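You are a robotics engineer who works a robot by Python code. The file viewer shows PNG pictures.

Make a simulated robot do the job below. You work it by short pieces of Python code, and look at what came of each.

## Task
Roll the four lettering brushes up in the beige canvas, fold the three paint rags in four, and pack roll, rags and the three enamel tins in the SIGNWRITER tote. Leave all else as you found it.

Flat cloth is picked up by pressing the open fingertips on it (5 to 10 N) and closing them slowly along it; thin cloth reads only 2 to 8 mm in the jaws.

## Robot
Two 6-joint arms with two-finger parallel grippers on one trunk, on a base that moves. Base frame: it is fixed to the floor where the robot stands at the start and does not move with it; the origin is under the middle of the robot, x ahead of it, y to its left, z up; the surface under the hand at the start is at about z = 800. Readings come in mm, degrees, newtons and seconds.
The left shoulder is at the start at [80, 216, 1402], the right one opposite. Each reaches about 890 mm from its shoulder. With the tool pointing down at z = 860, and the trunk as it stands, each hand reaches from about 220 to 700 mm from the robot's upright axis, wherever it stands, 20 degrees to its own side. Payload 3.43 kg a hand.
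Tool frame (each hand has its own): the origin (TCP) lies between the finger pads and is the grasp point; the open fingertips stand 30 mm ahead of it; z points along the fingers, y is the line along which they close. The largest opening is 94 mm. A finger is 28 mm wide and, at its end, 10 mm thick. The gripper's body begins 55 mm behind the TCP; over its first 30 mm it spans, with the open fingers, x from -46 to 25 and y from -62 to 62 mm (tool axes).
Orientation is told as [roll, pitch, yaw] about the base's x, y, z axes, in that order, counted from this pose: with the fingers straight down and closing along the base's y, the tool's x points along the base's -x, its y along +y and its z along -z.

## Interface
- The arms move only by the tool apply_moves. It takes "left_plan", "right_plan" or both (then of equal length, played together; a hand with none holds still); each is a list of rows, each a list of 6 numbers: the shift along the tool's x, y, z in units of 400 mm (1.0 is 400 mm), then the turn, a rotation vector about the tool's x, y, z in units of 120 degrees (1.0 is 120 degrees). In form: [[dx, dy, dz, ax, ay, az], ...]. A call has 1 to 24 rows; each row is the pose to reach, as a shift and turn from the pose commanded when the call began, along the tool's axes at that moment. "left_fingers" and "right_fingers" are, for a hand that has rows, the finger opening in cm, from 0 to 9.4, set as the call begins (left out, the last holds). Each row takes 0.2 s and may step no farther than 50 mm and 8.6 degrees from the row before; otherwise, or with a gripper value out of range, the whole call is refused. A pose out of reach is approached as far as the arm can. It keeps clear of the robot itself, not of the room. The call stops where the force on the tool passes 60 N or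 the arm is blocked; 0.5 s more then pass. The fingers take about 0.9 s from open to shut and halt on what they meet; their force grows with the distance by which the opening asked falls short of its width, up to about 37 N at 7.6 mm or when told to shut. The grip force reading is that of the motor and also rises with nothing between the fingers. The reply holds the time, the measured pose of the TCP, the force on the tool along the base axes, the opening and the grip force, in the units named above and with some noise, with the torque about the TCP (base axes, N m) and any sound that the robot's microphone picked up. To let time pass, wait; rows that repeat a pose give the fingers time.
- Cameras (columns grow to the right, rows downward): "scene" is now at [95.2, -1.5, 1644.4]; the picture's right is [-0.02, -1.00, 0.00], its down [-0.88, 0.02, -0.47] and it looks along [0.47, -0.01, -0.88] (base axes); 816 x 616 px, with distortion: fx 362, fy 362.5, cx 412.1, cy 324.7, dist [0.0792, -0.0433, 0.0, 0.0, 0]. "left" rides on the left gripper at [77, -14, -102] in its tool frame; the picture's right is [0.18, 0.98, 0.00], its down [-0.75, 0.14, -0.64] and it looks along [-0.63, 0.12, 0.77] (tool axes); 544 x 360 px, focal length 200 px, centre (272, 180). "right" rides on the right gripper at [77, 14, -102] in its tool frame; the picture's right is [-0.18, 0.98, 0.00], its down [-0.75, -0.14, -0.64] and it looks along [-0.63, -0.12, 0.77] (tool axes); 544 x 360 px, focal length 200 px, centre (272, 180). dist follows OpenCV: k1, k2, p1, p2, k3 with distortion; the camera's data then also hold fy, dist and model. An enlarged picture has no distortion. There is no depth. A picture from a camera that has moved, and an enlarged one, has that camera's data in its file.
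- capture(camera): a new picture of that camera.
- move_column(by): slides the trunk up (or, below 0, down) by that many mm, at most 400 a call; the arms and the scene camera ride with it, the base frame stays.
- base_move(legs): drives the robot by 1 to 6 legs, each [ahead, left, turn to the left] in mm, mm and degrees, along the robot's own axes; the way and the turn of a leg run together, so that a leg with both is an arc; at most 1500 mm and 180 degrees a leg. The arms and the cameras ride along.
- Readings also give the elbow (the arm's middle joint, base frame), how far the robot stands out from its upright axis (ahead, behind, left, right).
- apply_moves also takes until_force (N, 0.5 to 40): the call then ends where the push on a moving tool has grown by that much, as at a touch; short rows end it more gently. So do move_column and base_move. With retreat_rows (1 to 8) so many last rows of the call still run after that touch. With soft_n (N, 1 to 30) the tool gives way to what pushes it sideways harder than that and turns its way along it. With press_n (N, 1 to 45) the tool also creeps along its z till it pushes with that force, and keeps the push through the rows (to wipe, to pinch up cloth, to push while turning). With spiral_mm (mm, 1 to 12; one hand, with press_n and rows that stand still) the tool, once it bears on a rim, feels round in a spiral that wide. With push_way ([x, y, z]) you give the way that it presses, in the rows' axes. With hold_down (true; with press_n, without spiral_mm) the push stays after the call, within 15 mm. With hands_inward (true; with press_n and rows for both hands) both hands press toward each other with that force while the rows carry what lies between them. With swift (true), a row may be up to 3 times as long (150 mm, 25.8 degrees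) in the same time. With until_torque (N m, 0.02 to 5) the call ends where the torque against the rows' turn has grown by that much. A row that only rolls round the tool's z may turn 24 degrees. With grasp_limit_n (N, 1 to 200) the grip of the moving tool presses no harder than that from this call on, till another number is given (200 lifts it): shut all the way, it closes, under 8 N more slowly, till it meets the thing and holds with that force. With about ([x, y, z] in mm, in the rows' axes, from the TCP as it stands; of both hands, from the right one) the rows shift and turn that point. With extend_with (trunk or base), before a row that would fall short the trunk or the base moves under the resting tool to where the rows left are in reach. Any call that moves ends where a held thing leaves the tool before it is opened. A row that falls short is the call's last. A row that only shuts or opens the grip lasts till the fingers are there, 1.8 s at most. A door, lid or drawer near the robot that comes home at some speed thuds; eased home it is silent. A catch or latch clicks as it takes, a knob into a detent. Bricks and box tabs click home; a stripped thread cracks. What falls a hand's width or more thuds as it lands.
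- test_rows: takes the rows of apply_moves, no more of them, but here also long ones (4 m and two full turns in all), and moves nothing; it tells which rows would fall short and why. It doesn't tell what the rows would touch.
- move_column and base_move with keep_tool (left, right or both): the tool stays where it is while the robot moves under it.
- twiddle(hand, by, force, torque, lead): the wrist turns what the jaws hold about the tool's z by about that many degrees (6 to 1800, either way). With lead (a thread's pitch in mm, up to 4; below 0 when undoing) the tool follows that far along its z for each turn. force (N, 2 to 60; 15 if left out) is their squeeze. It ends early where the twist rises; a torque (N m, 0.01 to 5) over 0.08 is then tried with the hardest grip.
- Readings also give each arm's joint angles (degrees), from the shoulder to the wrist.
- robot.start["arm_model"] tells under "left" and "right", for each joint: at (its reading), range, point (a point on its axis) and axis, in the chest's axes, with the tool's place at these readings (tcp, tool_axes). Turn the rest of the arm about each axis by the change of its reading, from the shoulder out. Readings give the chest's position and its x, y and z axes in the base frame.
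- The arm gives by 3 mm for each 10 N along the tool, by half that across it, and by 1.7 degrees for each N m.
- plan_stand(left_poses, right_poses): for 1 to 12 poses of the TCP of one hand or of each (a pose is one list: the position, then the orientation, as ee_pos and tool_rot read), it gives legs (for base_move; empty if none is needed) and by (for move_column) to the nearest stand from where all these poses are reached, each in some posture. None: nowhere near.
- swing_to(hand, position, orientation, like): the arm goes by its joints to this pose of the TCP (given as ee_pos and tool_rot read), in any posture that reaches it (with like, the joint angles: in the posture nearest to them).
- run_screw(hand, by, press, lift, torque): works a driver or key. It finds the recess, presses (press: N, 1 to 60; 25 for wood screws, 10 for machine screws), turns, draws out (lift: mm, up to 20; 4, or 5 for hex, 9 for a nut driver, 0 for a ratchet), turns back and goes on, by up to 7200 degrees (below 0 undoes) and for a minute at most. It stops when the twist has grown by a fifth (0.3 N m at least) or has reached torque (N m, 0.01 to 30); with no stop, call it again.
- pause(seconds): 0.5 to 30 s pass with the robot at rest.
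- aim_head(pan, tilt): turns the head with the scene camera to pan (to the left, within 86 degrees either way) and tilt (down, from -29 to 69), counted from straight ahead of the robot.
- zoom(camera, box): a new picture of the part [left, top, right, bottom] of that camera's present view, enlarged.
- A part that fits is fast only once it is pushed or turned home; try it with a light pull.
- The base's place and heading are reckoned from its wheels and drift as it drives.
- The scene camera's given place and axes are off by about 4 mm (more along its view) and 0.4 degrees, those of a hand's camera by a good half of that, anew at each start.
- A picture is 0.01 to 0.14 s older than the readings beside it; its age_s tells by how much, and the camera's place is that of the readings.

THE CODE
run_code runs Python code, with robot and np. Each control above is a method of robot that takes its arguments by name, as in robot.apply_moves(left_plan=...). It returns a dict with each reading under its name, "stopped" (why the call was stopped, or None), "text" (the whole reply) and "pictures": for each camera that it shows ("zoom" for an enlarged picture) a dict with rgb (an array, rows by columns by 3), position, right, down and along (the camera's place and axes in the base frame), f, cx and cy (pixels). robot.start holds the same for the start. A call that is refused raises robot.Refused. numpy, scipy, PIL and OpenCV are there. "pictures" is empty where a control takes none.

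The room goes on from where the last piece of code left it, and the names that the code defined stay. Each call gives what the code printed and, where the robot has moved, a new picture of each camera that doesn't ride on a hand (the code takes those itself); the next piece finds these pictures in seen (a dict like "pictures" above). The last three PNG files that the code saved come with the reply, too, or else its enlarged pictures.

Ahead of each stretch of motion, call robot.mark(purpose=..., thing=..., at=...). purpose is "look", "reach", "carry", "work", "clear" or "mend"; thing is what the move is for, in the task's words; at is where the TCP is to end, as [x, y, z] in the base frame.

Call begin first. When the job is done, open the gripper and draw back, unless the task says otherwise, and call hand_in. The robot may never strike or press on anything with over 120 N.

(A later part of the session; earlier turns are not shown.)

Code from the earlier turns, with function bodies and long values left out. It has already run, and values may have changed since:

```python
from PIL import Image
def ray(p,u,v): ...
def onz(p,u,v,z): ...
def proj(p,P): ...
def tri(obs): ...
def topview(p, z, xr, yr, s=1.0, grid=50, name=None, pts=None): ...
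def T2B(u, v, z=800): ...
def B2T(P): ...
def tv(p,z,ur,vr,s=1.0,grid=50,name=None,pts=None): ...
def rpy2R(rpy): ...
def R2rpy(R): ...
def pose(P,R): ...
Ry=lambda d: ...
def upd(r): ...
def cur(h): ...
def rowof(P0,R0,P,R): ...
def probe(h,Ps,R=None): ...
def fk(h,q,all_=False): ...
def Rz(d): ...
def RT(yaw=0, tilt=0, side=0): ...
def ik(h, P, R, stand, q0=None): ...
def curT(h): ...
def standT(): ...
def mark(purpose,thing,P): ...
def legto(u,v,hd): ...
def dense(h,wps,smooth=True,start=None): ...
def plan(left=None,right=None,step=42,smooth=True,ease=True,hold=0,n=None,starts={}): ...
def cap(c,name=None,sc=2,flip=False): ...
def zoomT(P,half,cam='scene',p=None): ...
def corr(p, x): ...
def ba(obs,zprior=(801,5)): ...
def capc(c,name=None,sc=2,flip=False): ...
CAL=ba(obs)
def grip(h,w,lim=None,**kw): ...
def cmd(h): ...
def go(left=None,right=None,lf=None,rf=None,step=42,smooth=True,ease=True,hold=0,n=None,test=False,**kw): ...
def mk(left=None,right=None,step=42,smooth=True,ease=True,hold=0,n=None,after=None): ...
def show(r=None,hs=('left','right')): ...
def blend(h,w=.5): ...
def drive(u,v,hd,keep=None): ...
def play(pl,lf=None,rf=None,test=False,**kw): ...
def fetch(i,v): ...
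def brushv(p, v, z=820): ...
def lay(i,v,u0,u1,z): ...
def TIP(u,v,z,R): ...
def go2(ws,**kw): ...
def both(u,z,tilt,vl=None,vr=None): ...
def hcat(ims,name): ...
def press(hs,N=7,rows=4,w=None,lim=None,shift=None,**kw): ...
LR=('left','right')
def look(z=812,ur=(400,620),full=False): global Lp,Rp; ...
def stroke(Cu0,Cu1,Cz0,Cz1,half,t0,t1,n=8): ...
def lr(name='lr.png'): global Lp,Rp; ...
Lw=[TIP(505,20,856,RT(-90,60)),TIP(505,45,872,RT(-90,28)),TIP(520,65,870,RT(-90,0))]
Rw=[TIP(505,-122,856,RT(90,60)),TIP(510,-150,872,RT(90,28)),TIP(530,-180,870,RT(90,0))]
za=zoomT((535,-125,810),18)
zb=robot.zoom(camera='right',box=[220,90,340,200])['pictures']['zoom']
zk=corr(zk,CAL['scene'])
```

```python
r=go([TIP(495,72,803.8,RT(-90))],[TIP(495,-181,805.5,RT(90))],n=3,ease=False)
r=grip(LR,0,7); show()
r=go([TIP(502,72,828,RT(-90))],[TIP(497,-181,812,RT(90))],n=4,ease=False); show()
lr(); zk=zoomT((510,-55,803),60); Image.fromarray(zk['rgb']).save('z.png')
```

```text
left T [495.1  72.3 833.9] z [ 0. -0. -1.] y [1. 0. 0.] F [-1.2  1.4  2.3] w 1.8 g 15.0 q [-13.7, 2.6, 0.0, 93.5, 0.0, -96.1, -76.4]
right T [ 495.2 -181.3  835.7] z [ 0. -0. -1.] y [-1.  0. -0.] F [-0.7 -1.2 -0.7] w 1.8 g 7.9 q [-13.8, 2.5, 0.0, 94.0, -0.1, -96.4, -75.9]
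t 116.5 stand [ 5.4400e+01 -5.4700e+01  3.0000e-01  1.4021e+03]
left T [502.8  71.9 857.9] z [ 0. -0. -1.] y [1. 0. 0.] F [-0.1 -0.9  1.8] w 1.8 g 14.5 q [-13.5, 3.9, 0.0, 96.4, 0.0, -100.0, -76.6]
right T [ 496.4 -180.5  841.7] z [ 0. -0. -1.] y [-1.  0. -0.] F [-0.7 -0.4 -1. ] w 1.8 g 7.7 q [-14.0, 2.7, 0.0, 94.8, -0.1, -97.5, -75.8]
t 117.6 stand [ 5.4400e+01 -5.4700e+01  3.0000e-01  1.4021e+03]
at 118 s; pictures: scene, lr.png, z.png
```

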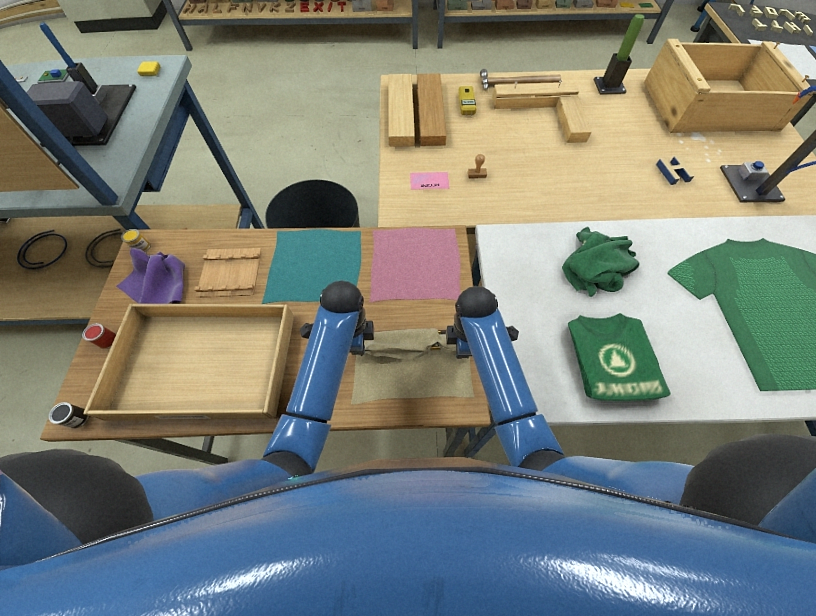

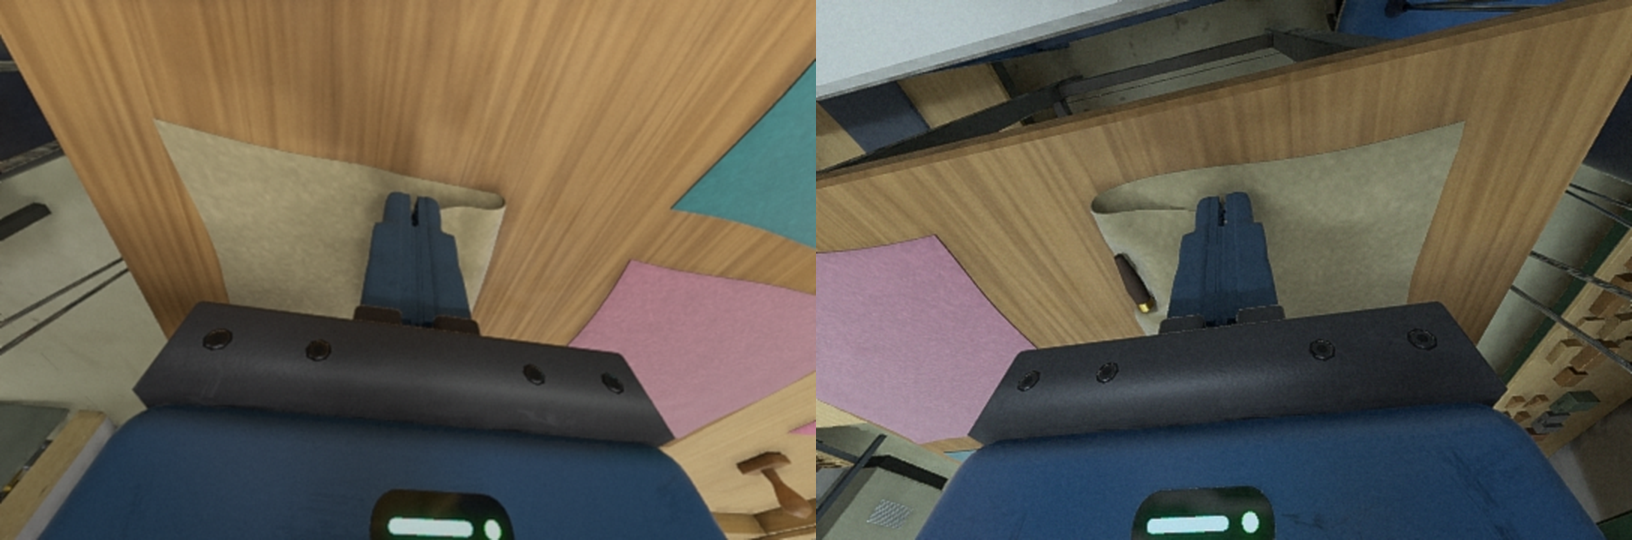

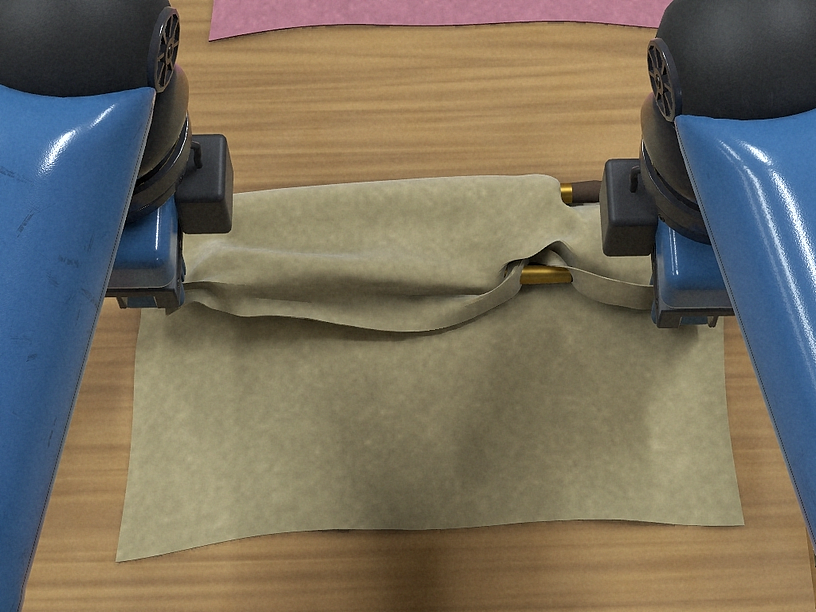

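```python
mark('mend','beige canvas',(615,40,848))
r=go([TIP(530,68,858,RT(-90)),TIP(575,55,862,RT(-90,-5)),TIP(608,44,838,RT(-90,-10)),TIP(618,40,816,RT(-90,-10))],step=20); show(hs=['left'])
lr(); zk=zoomT((530,-35,803),65); Image.fromarray(zk['rgb']).save('z.png')
```

```text
left T [622.6  39.6 845.2] z [-0.17  0.01 -0.98] y [ 0.98 -0.   -0.17] F [0.3 0.9 1.7] w 1.8 g 14.3 q [-13.2, 33.0, 0.0, 50.9, 1.8, -93.7, -77.1]
t 119.9 stand [ 5.4300e+01 -5.4700e+01  3.0000e-01  1.4021e+03]
at 120 s; pictures: scene, lr.png, z.png
```

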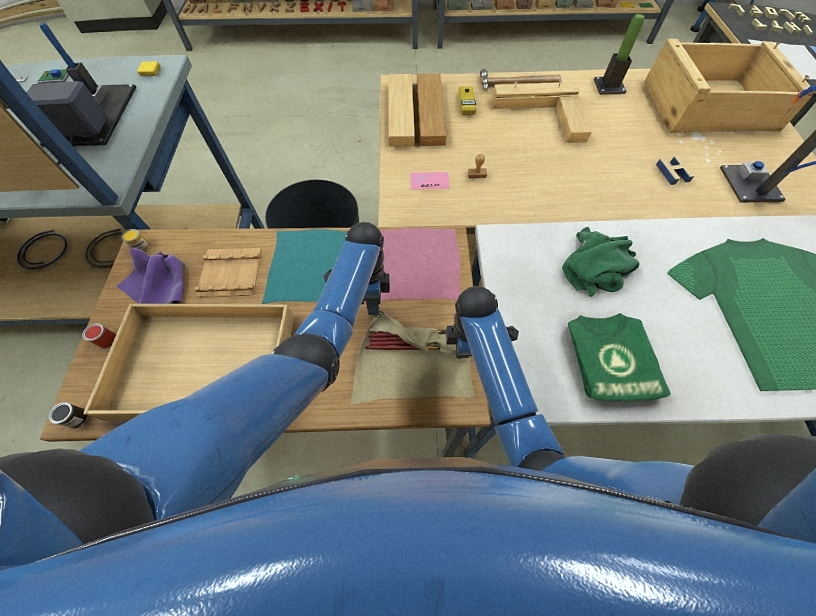

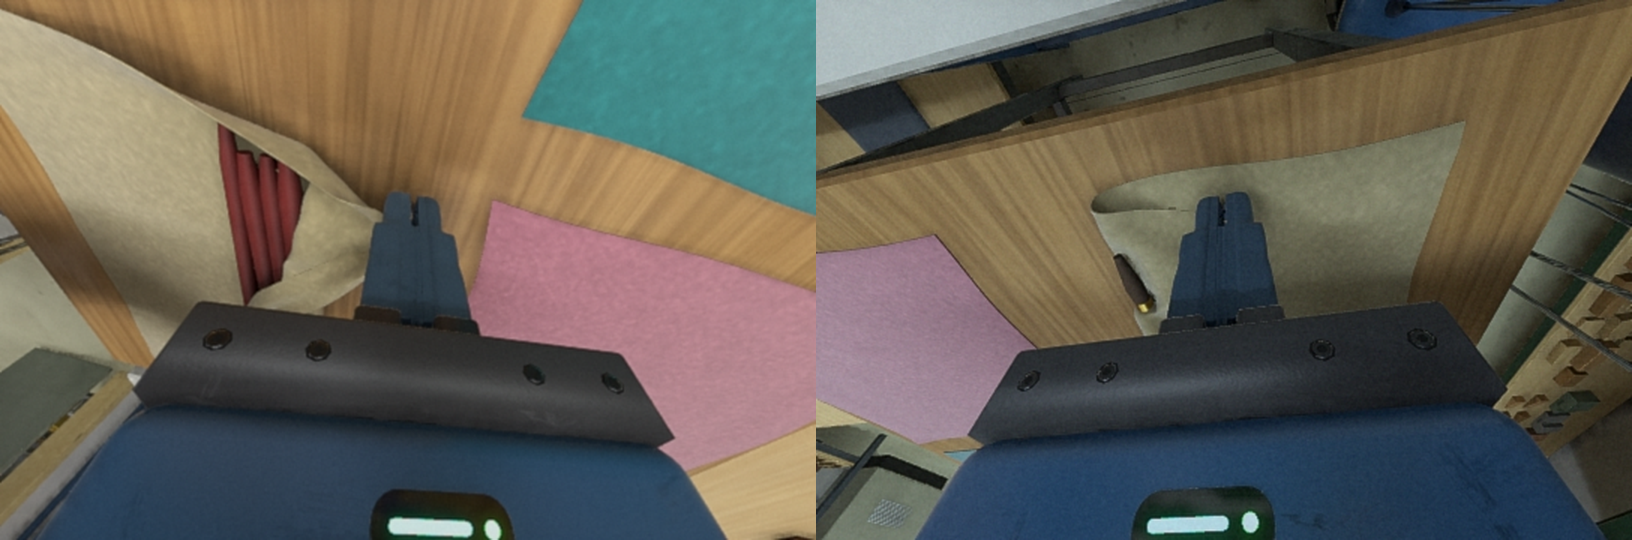

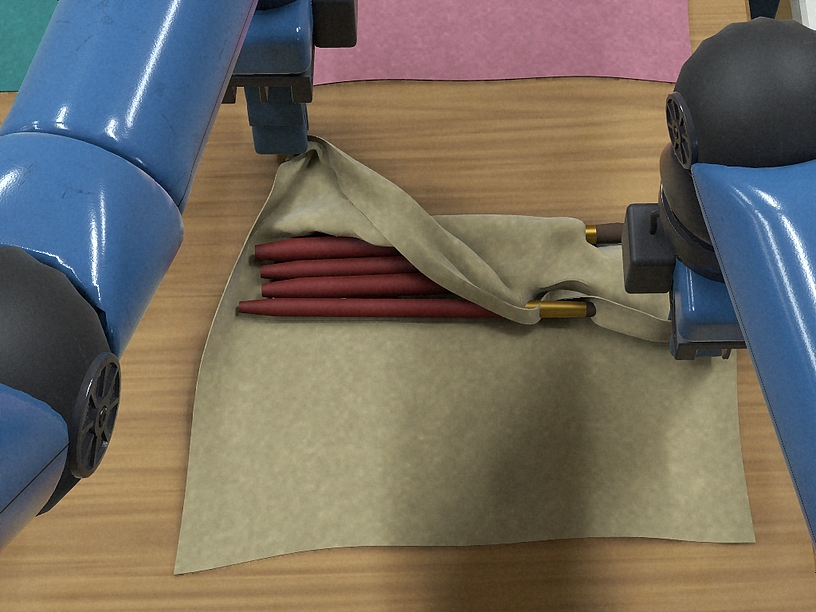

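```python
r=go([TIP(614,60,807,RT(-90,-5))],step=9)
r=grip('left',24)
mark('mend','lettering brushes',(538,15,865))
r=go([TIP(614,60,830,RT(-90,0)),TIP(575,35,850,RT(-90,0)),TIP(540,16,840,RT(-90,0))],step=25,lf=70,grasp_limit_n=20); show(hs=['left'])
Lp=capc('left','l.png'); tv(Lp,809,(440,680),(-100,140),s=3.5,grid=20,name='t.png'); zk=zoomT((530,-35,803),65); Image.fromarray(zk['rgb']).save('z.png')
```

```text
left T [539.6  16.2 870.2] z [ 0.    0.01 -1.  ] y [ 1. -0.  0.] F [-1.   1.   1.6] w 70.0 g 0.0 q [-19.8, 12.2, 0.0, 88.0, -0.4, -100.0, -70.7]
t 123.7 stand [ 5.4400e+01 -5.4700e+01  3.0000e-01  1.4021e+03]
at 124 s; pictures: scene, l.png, t.png, z.png
```

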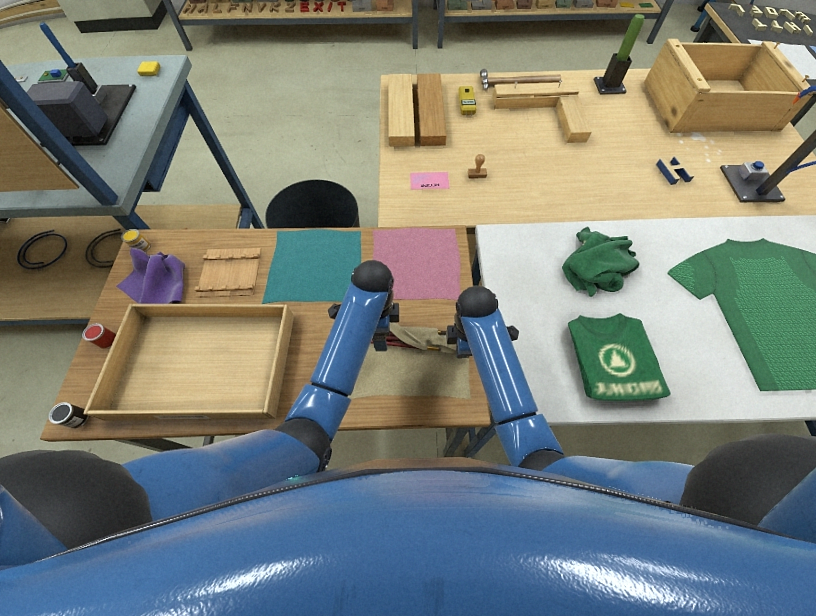

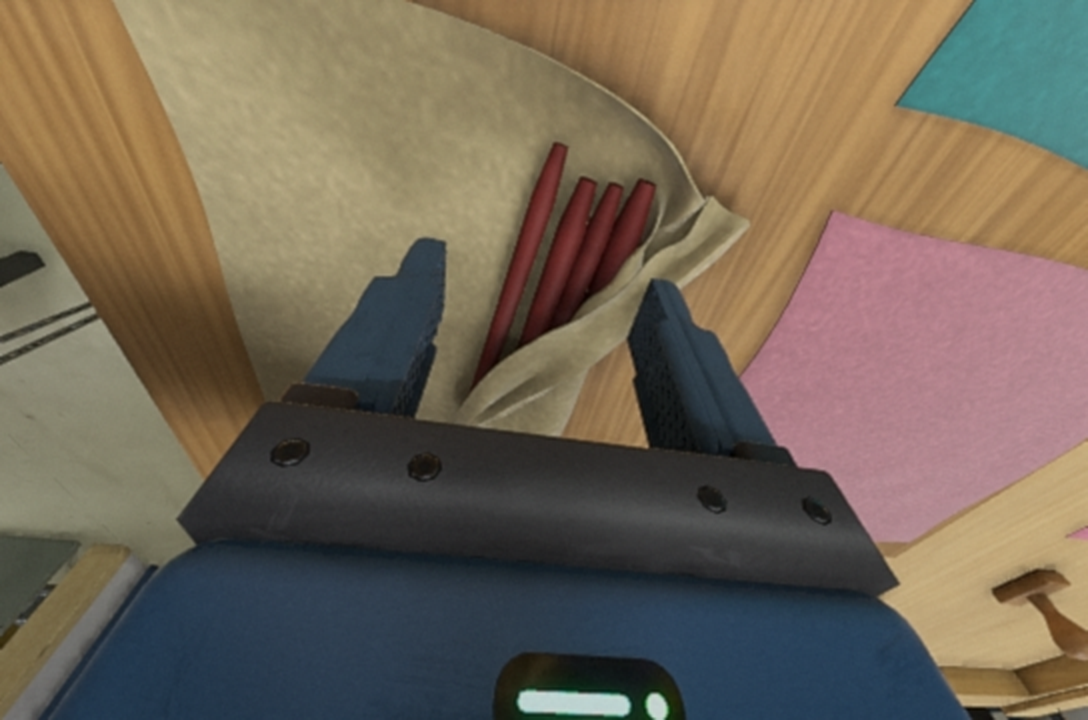

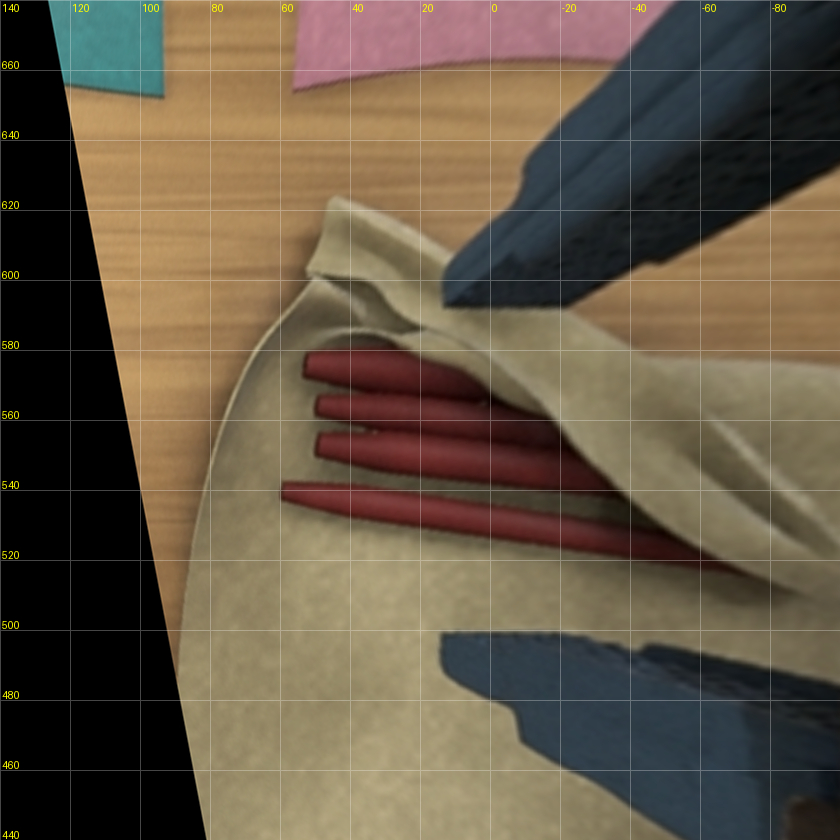

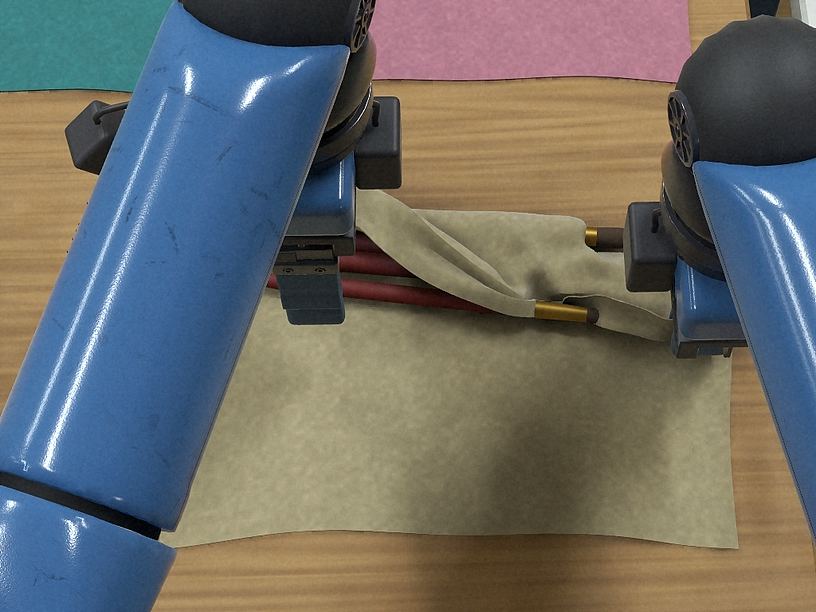

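```python
Rg=RT(-96.5)
r=go([TIP(552.5,36,822,Rg),TIP(552.5,36,805.5,Rg)],step=12,lf=60); show(hs=['left'])
r=grip('left',20,12); show(hs=['left'])
Lp=capc('left','l.png')
```

```text
left T [553.4  36.3 835.7] z [ 0.  0. -1.] y [ 0.99 -0.11  0.  ] F [ 1.2 -0.4  2.1] w 60.0 g 0.0 q [-16.5, 13.4, 0.0, 80.2, 0.0, -93.5, -80.0]
t 125.1 stand [ 5.4400e+01 -5.4700e+01  3.0000e-01  1.4021e+03]
left T [553.   36.2 835.7] z [ 0. -0. -1.] y [ 0.99 -0.11  0.  ] F [-0.2  0.3  2.7] w 43.9 g 9.8 q [-16.5, 13.3, 0.0, 80.3, 0.0, -93.5, -80.0]
t 130.3 stand [ 5.4400e+01 -5.4700e+01  3.0000e-01  1.4021e+03]
at 131 s; pictures: scene, l.png
```

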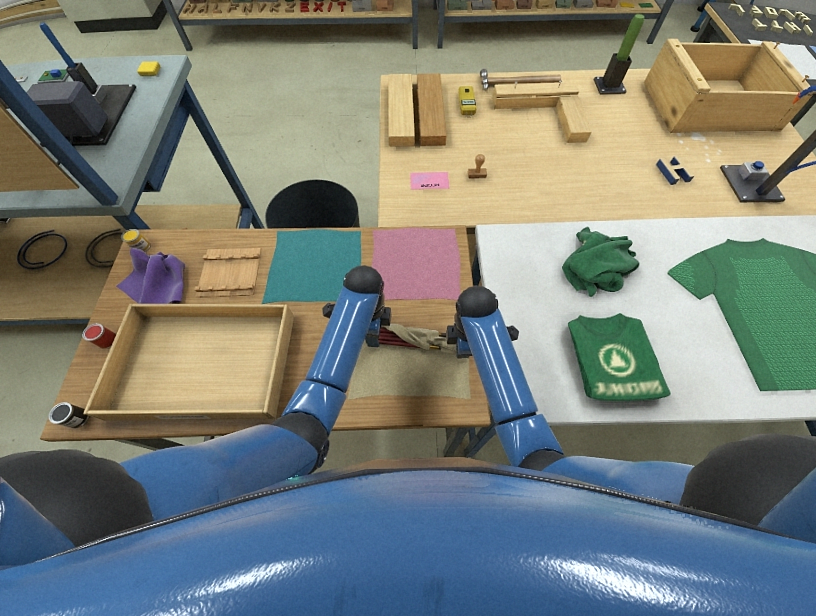

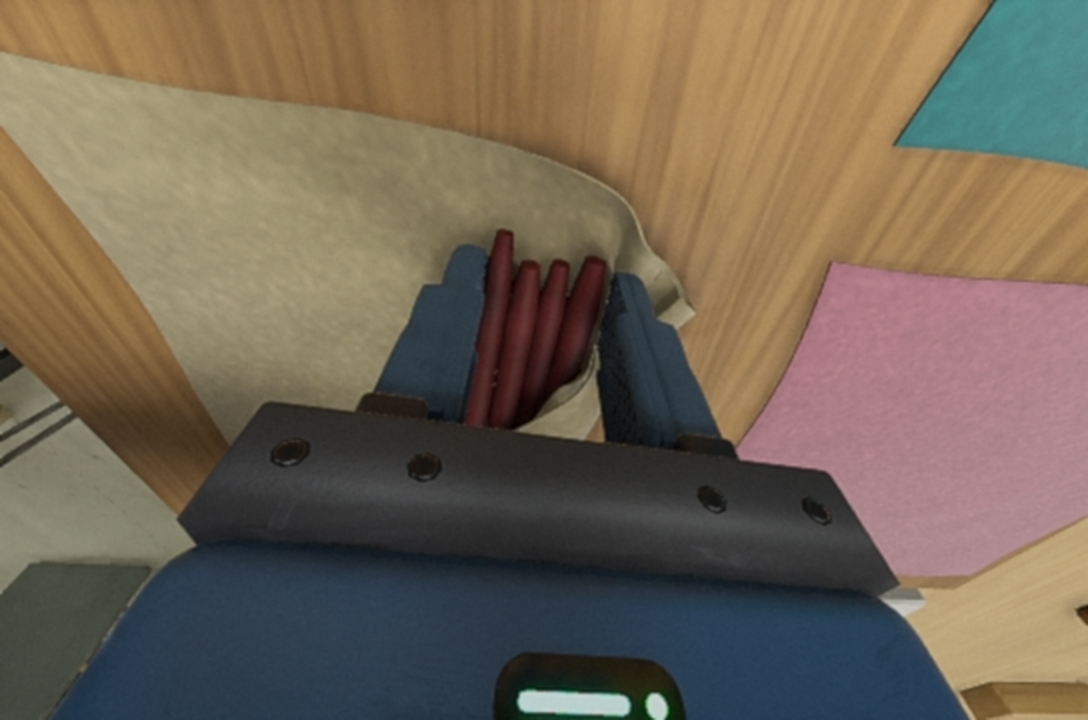

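```python
za=robot.zoom(camera='left',box=[215,90,375,230])['pictures']['zoom']; Image.fromarray(za['rgb']).save('z0.png')
r=go([TIP(553.5,42,812,Rg),TIP(555,54,814,Rg)],step=5,ease=False); show()
za=robot.zoom(camera='left',box=[215,90,375,230])['pictures']['zoom']; Image.fromarray(za['rgb']).save('z1.png')
zk=zoomT((530,-35,803),65); Image.fromarray(zk['rgb']).save('z.png')
```

```text
left T [554.4  54.4 844. ] z [-0. -0. -1.] y [ 0.99 -0.11 -0.  ] F [-0.6 -0.2  2.2] w 26.4 g 0.3 q [-14.1, 12.6, 0.0, 82.7, 0.2, -95.2, -82.4]
right T [ 497. -181.  842.] z [ 0. -0. -1.] y [-1.  0. -0.] F [-0.7 -0.1 -0.8] w 1.8 g 7.2 q [-13.8, 2.8, 0.0, 94.8, -0.1, -97.5, -75.9]
t 135.7 stand [ 5.4400e+01 -5.4700e+01  3.0000e-01  1.4021e+03]
at 136 s; pictures: scene, z0.png, z1.png, z.png
```

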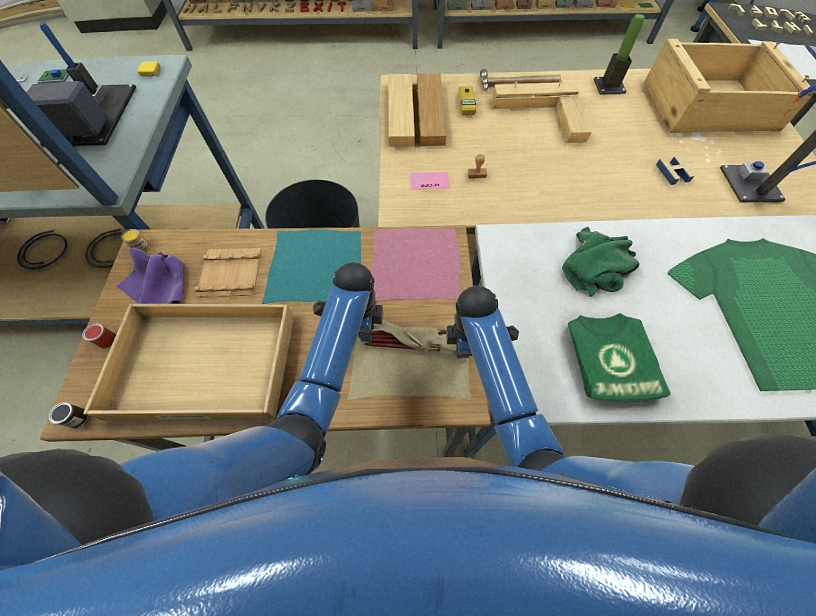

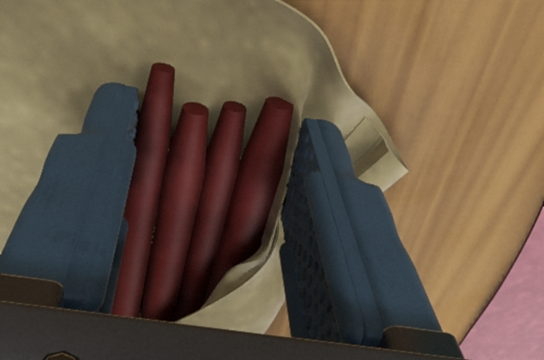

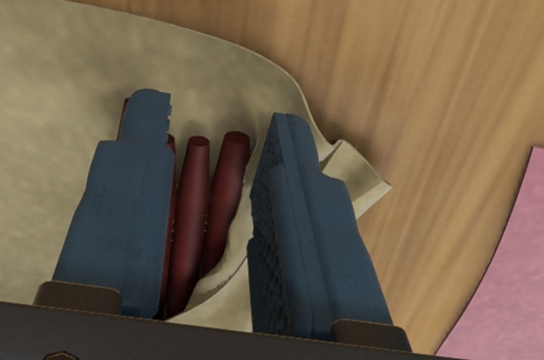

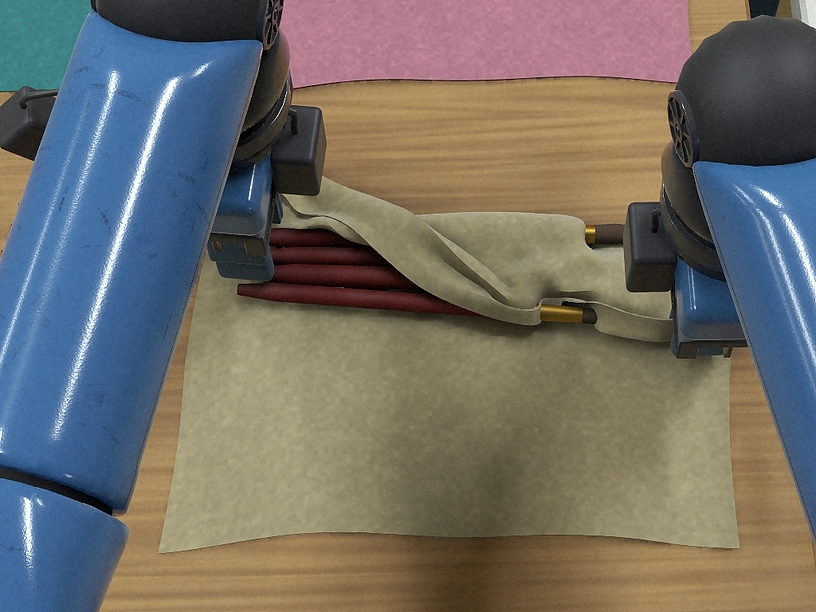

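```python
r=go([TIP(548,60,824,Rg),TIP(538,66,824,Rg)],step=10,lf=20); show(hs=['left'])
Lp=capc('left','l.png'); tv(Lp,808,(480,640),(-40,120),s=5,grid=10,name='t.png'); zk=zoomT((530,-35,803),65); Image.fromarray(zk['rgb']).save('z.png')
```

```text
left T [538.2  66.4 853.8] z [ 0. -0. -1.] y [ 0.99 -0.11  0.  ] F [0.7 0.3 2.6] w 20.4 g 0.1 q [-13.0, 9.6, 0.0, 88.5, 0.2, -97.9, -83.4]
t 137.0 stand [ 5.4400e+01 -5.4700e+01  3.0000e-01  1.4021e+03]
at 137 s; pictures: scene, l.png, t.png, z.png
```

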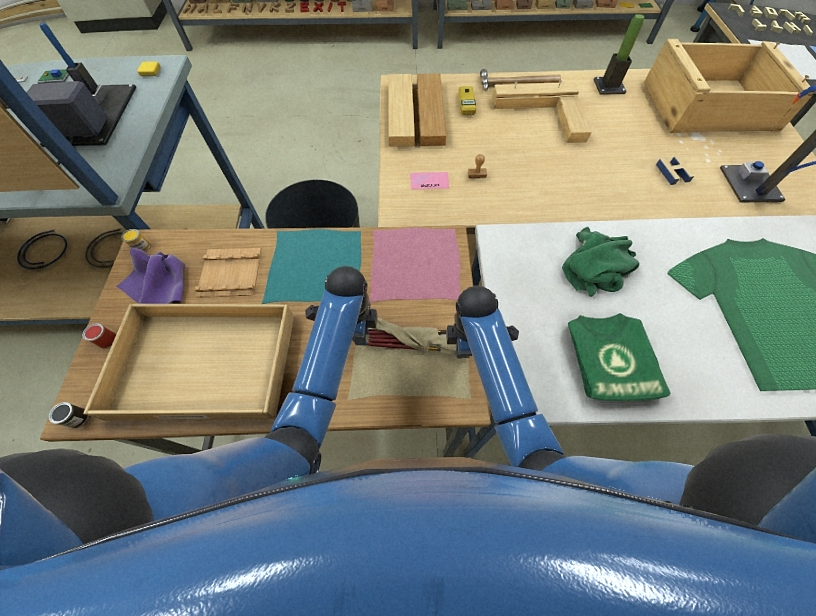

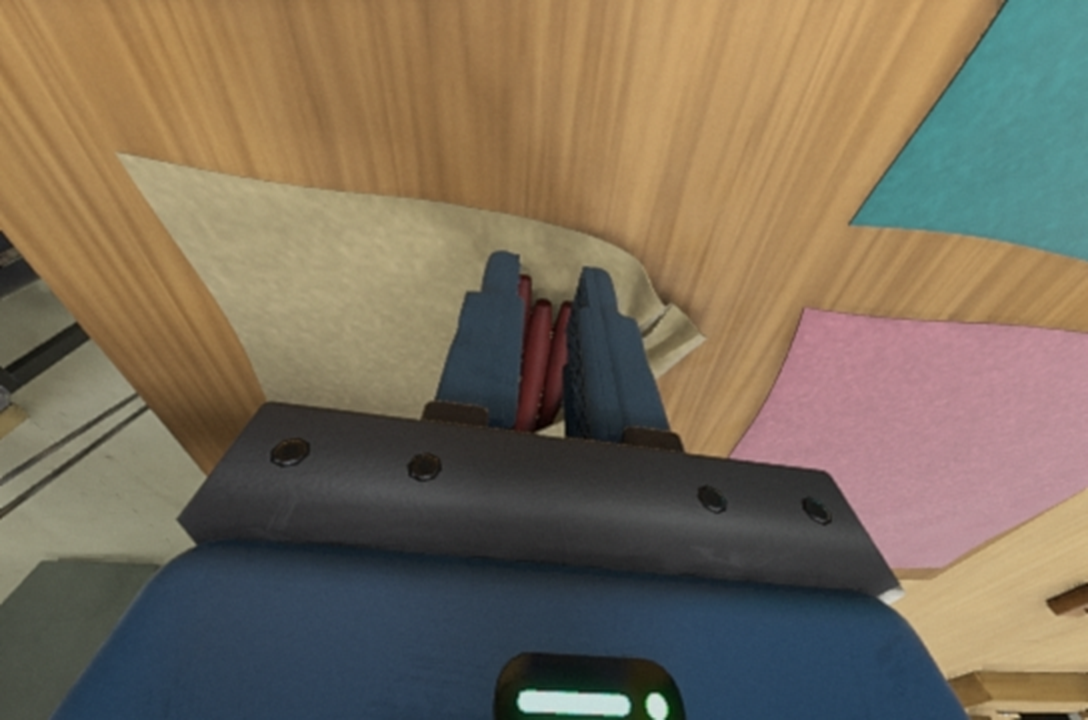

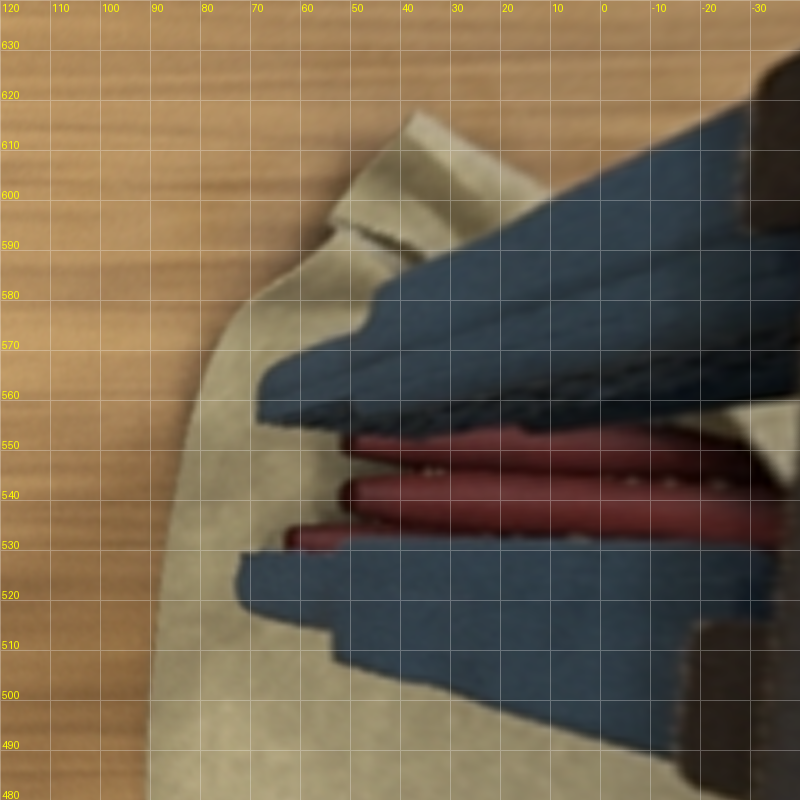

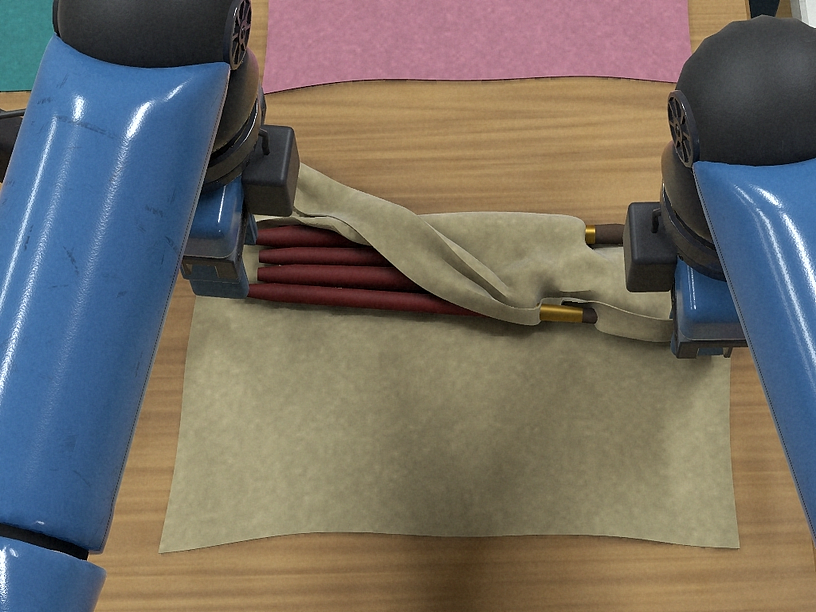

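```python
mark('mend','thin lettering brush',(536,100,835))
r=go([TIP(532.8,67.5,812,Rg),TIP(532.8,67.5,804.5,Rg)],step=8)
r=grip('left',0,20); show(hs=['left'])
if r['left_width']>4:
    r=go([TIP(536.5,100,805.5,Rg)],step=7,ease=False); show()
Lp=capc('left','l.png'); zk=zoomT((530,-35,803),65); Image.fromarray(zk['rgb']).save('z.png')
```

```text
left T [532.8  66.9 834.5] z [ 0.    0.01 -1.  ] y [ 0.99 -0.12  0.  ] F [-0.2  0.2  2.3] w 6.1 g 30.5 q [-13.4, 8.8, 0.0, 86.0, -0.3, -94.9, -83.7]
t 139.2 stand [ 5.4400e+01 -5.4700e+01  3.0000e-01  1.4021e+03]
left T [536.7 100.1 835.4] z [ 0.    0.01 -1.  ] y [ 0.99 -0.12  0.  ] F [ 0.3  0.6 -0.3] w 6.1 g 30.1 q [-8.7, 8.4, 0.0, 86.7, -0.3, -95.2, -88.3]
right T [ 497. -181.  842.] z [ 0. -0. -1.] y [-1.  0. -0.] F [-0.8 -0.2 -0.8] w 1.8 g 7.2 q [-13.8, 2.8, 0.0, 94.8, -0.1, -97.5, -75.9]
t 140.8 stand [ 5.4400e+01 -5.4700e+01  3.0000e-01  1.4021e+03]
at 141 s; pictures: scene, l.png, z.png
```

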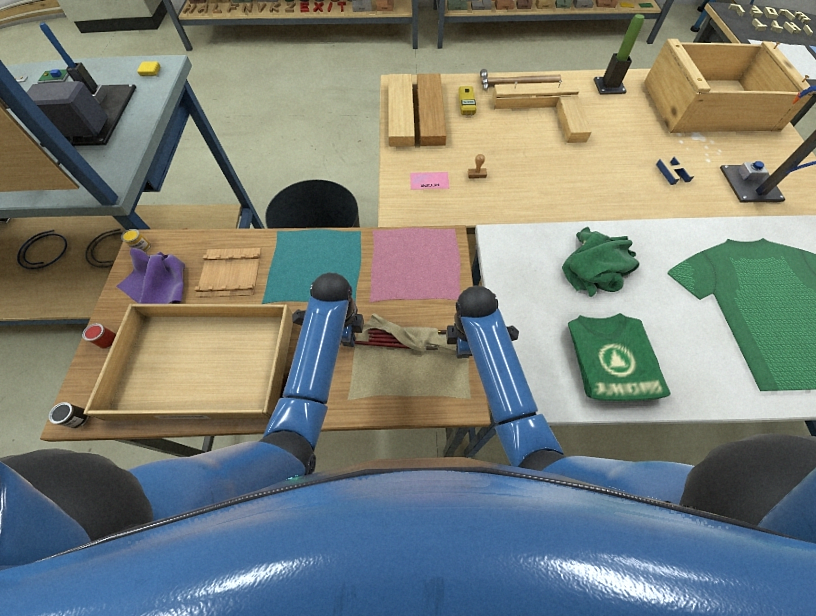

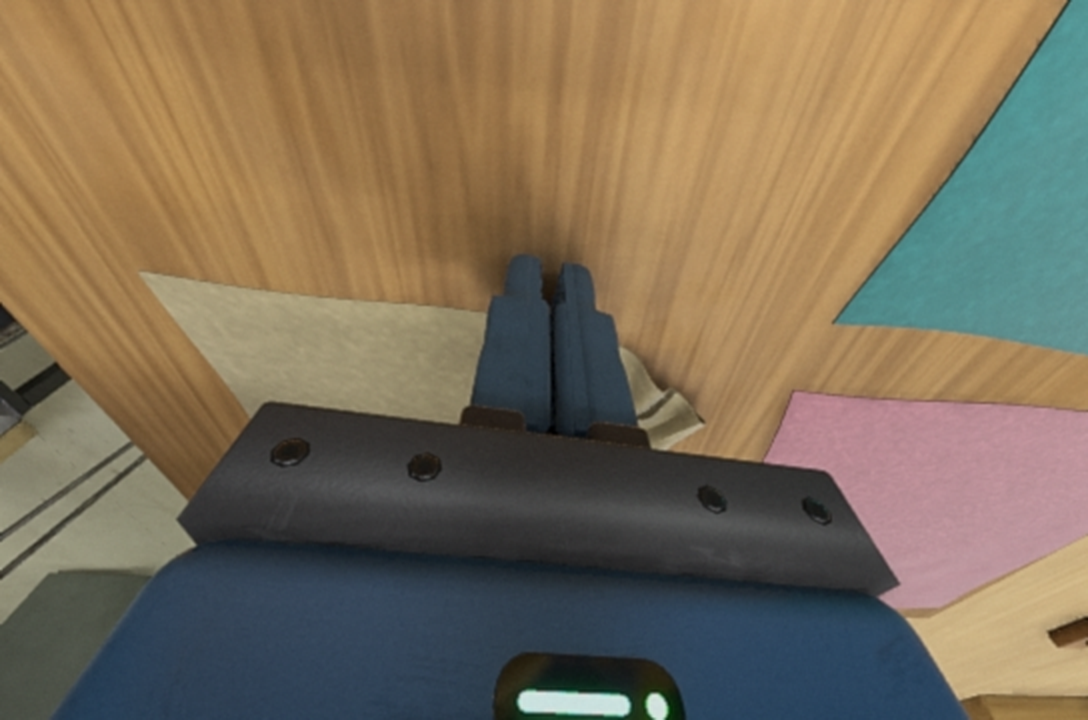

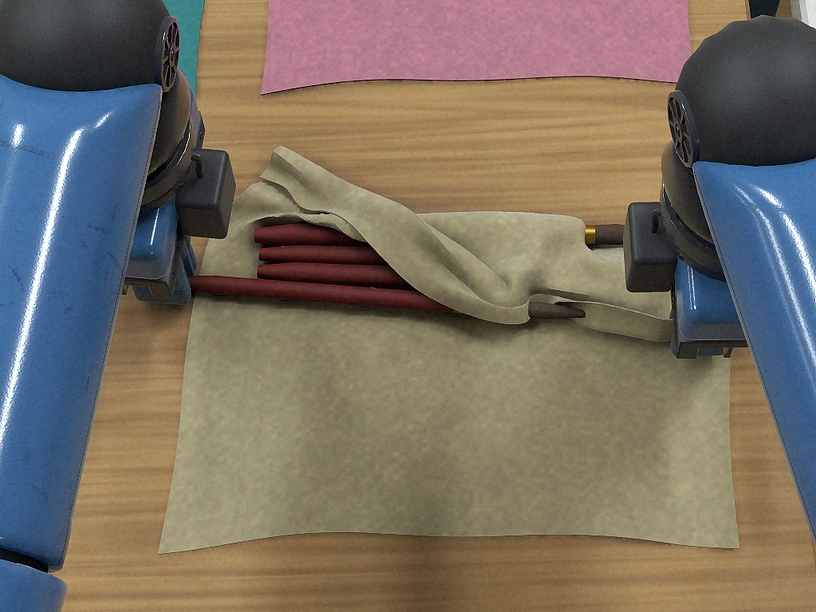

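```python
mark('mend','thin lettering brush',(545,180,836))
r=go([TIP(545.5,180,806,Rg)],step=12); show(hs=['left'])
zk=zoomT((530,0,803),75); Image.fromarray(zk['rgb']).save('z.png')
```

```text
left T [545.2 179.9 835.6] z [-0. -0. -1.] y [ 0.99 -0.11  0.  ] F [-0.7 -0.3  1.1] w 6.1 g 30.6 q [2.6, 9.2, 0.0, 85.8, 0.1, -95.0, -99.4]
t 142.7 stand [ 5.4400e+01 -5.4700e+01  3.0000e-01  1.4021e+03]
at 143 s; pictures: scene, z.png
```

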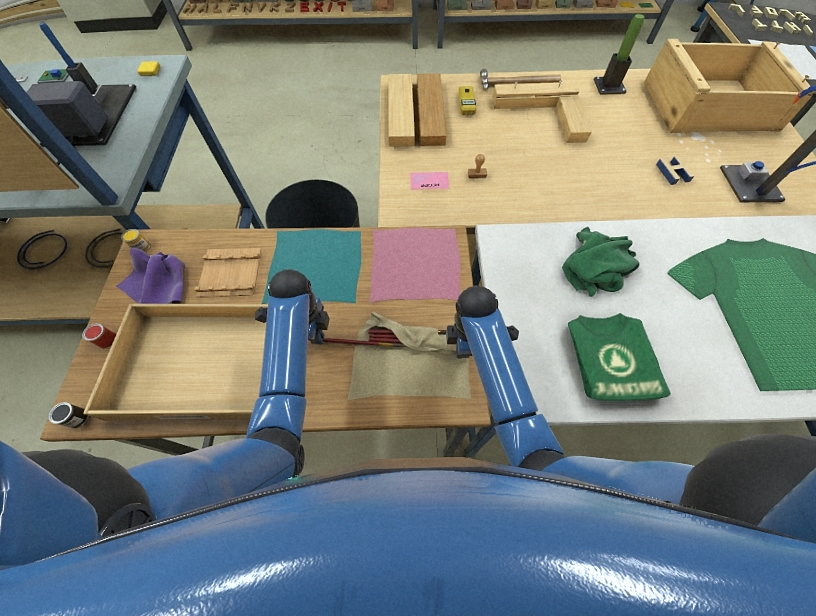

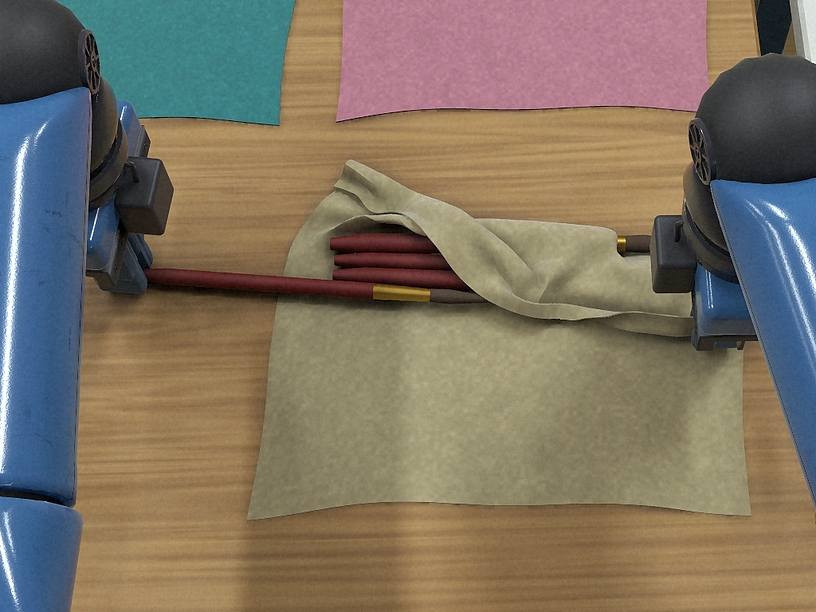

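```python
mark('mend','thin lettering brush',(488,120,845))
r=go([TIP(530,183,813,Rg),TIP(492,165,816,RT(-90))],[TIP(510,-183,840,RT(90)),TIP(545,-184,860,RT(90))],step=14); show()
zk=zoomT((530,-10,803),75); Image.fromarray(zk['rgb']).save('z.png'); lr()
```

```text
left T [492.2 165.3 846.3] z [-0. -0. -1.] y [ 1.  0. -0.] F [1.7 1.  1.7] w 6.1 g 30.9 q [0.8, 0.6, 0.0, 98.1, 0.2, -98.7, -90.9]
right T [ 545.6 -184.4  890.2] z [-0. -0. -1.] y [-1.  0.  0.] F [-0.4 -1.2 -1.5] w 1.8 g 8.1 q [-11.8, 10.8, 0.0, 93.5, -0.1, -104.2, -78.0]
t 144.3 stand [ 5.4400e+01 -5.4700e+01  3.0000e-01  1.4021e+03]
at 144 s; pictures: scene, z.png, lr.png
```

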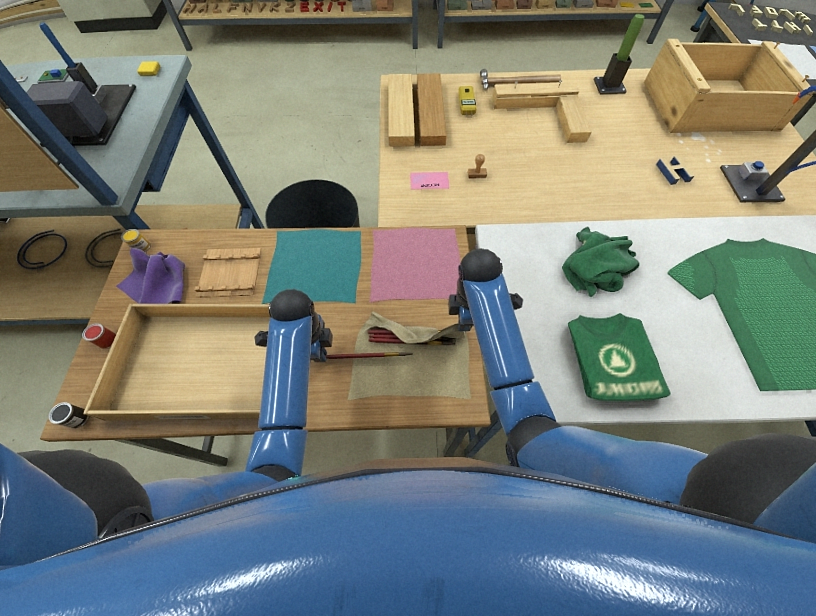

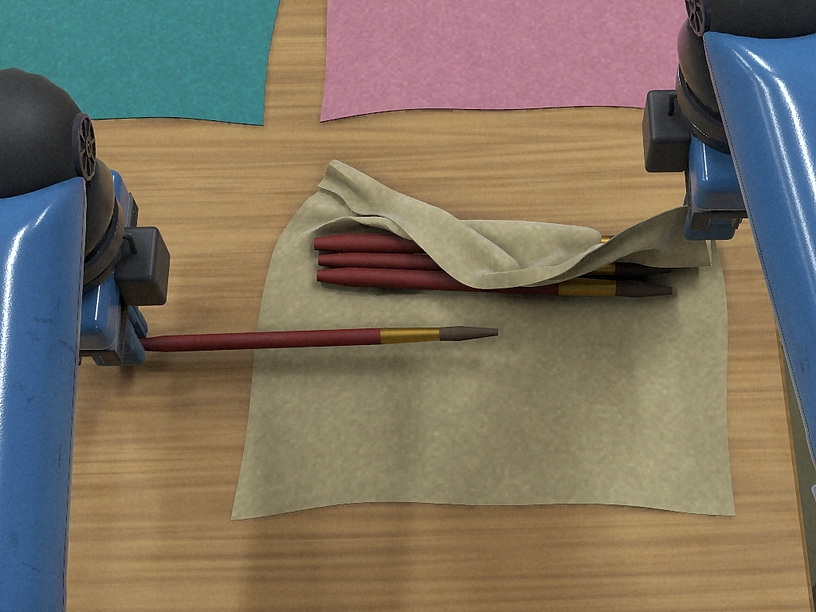

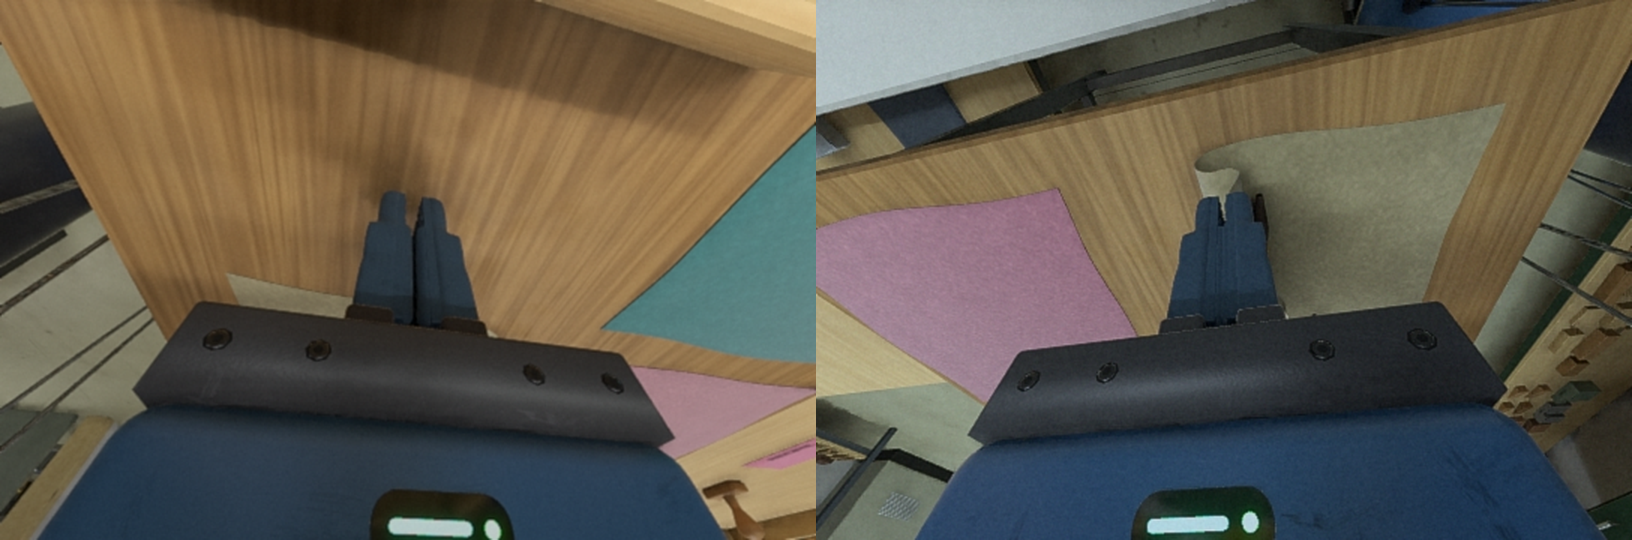

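```python
mark('mend','thin lettering brush',(501,59,835))
Rq=RT(-91.2)
r=go([TIP(495,100,814,Rq),TIP(500,62,809,Rq),TIP(501,59,805,Rq)],step=16)
r=grip('left',16)
Rg=RT(-94.5)
mark('mend','lettering brushes',(551,50,852))
r=go([TIP(503,59,822,Rq),TIP(530,54,830,Rg),TIP(550,50,824,Rg)],step=14,lf=44); show(hs=['left'])
Lp=capc('left','l.png'); tv(Lp,808,(480,640),(-40,120),s=5,grid=10,name='t.png'); zk=zoomT((530,-35,803),65); Image.fromarray(zk['rgb']).save('z.png')
```

```text
left T [549.8  50.2 854.3] z [-0. -0. -1.] y [ 1.   -0.07 -0.  ] F [1.  1.3 0.2] w 44.1 g 0.1 q [-14.8, 12.2, 0.0, 85.2, 0.1, -97.4, -79.6]
t 148.8 stand [ 5.4400e+01 -5.4700e+01  3.0000e-01  1.4021e+03]
at 149 s; pictures: scene, l.png, t.png, z.png
```

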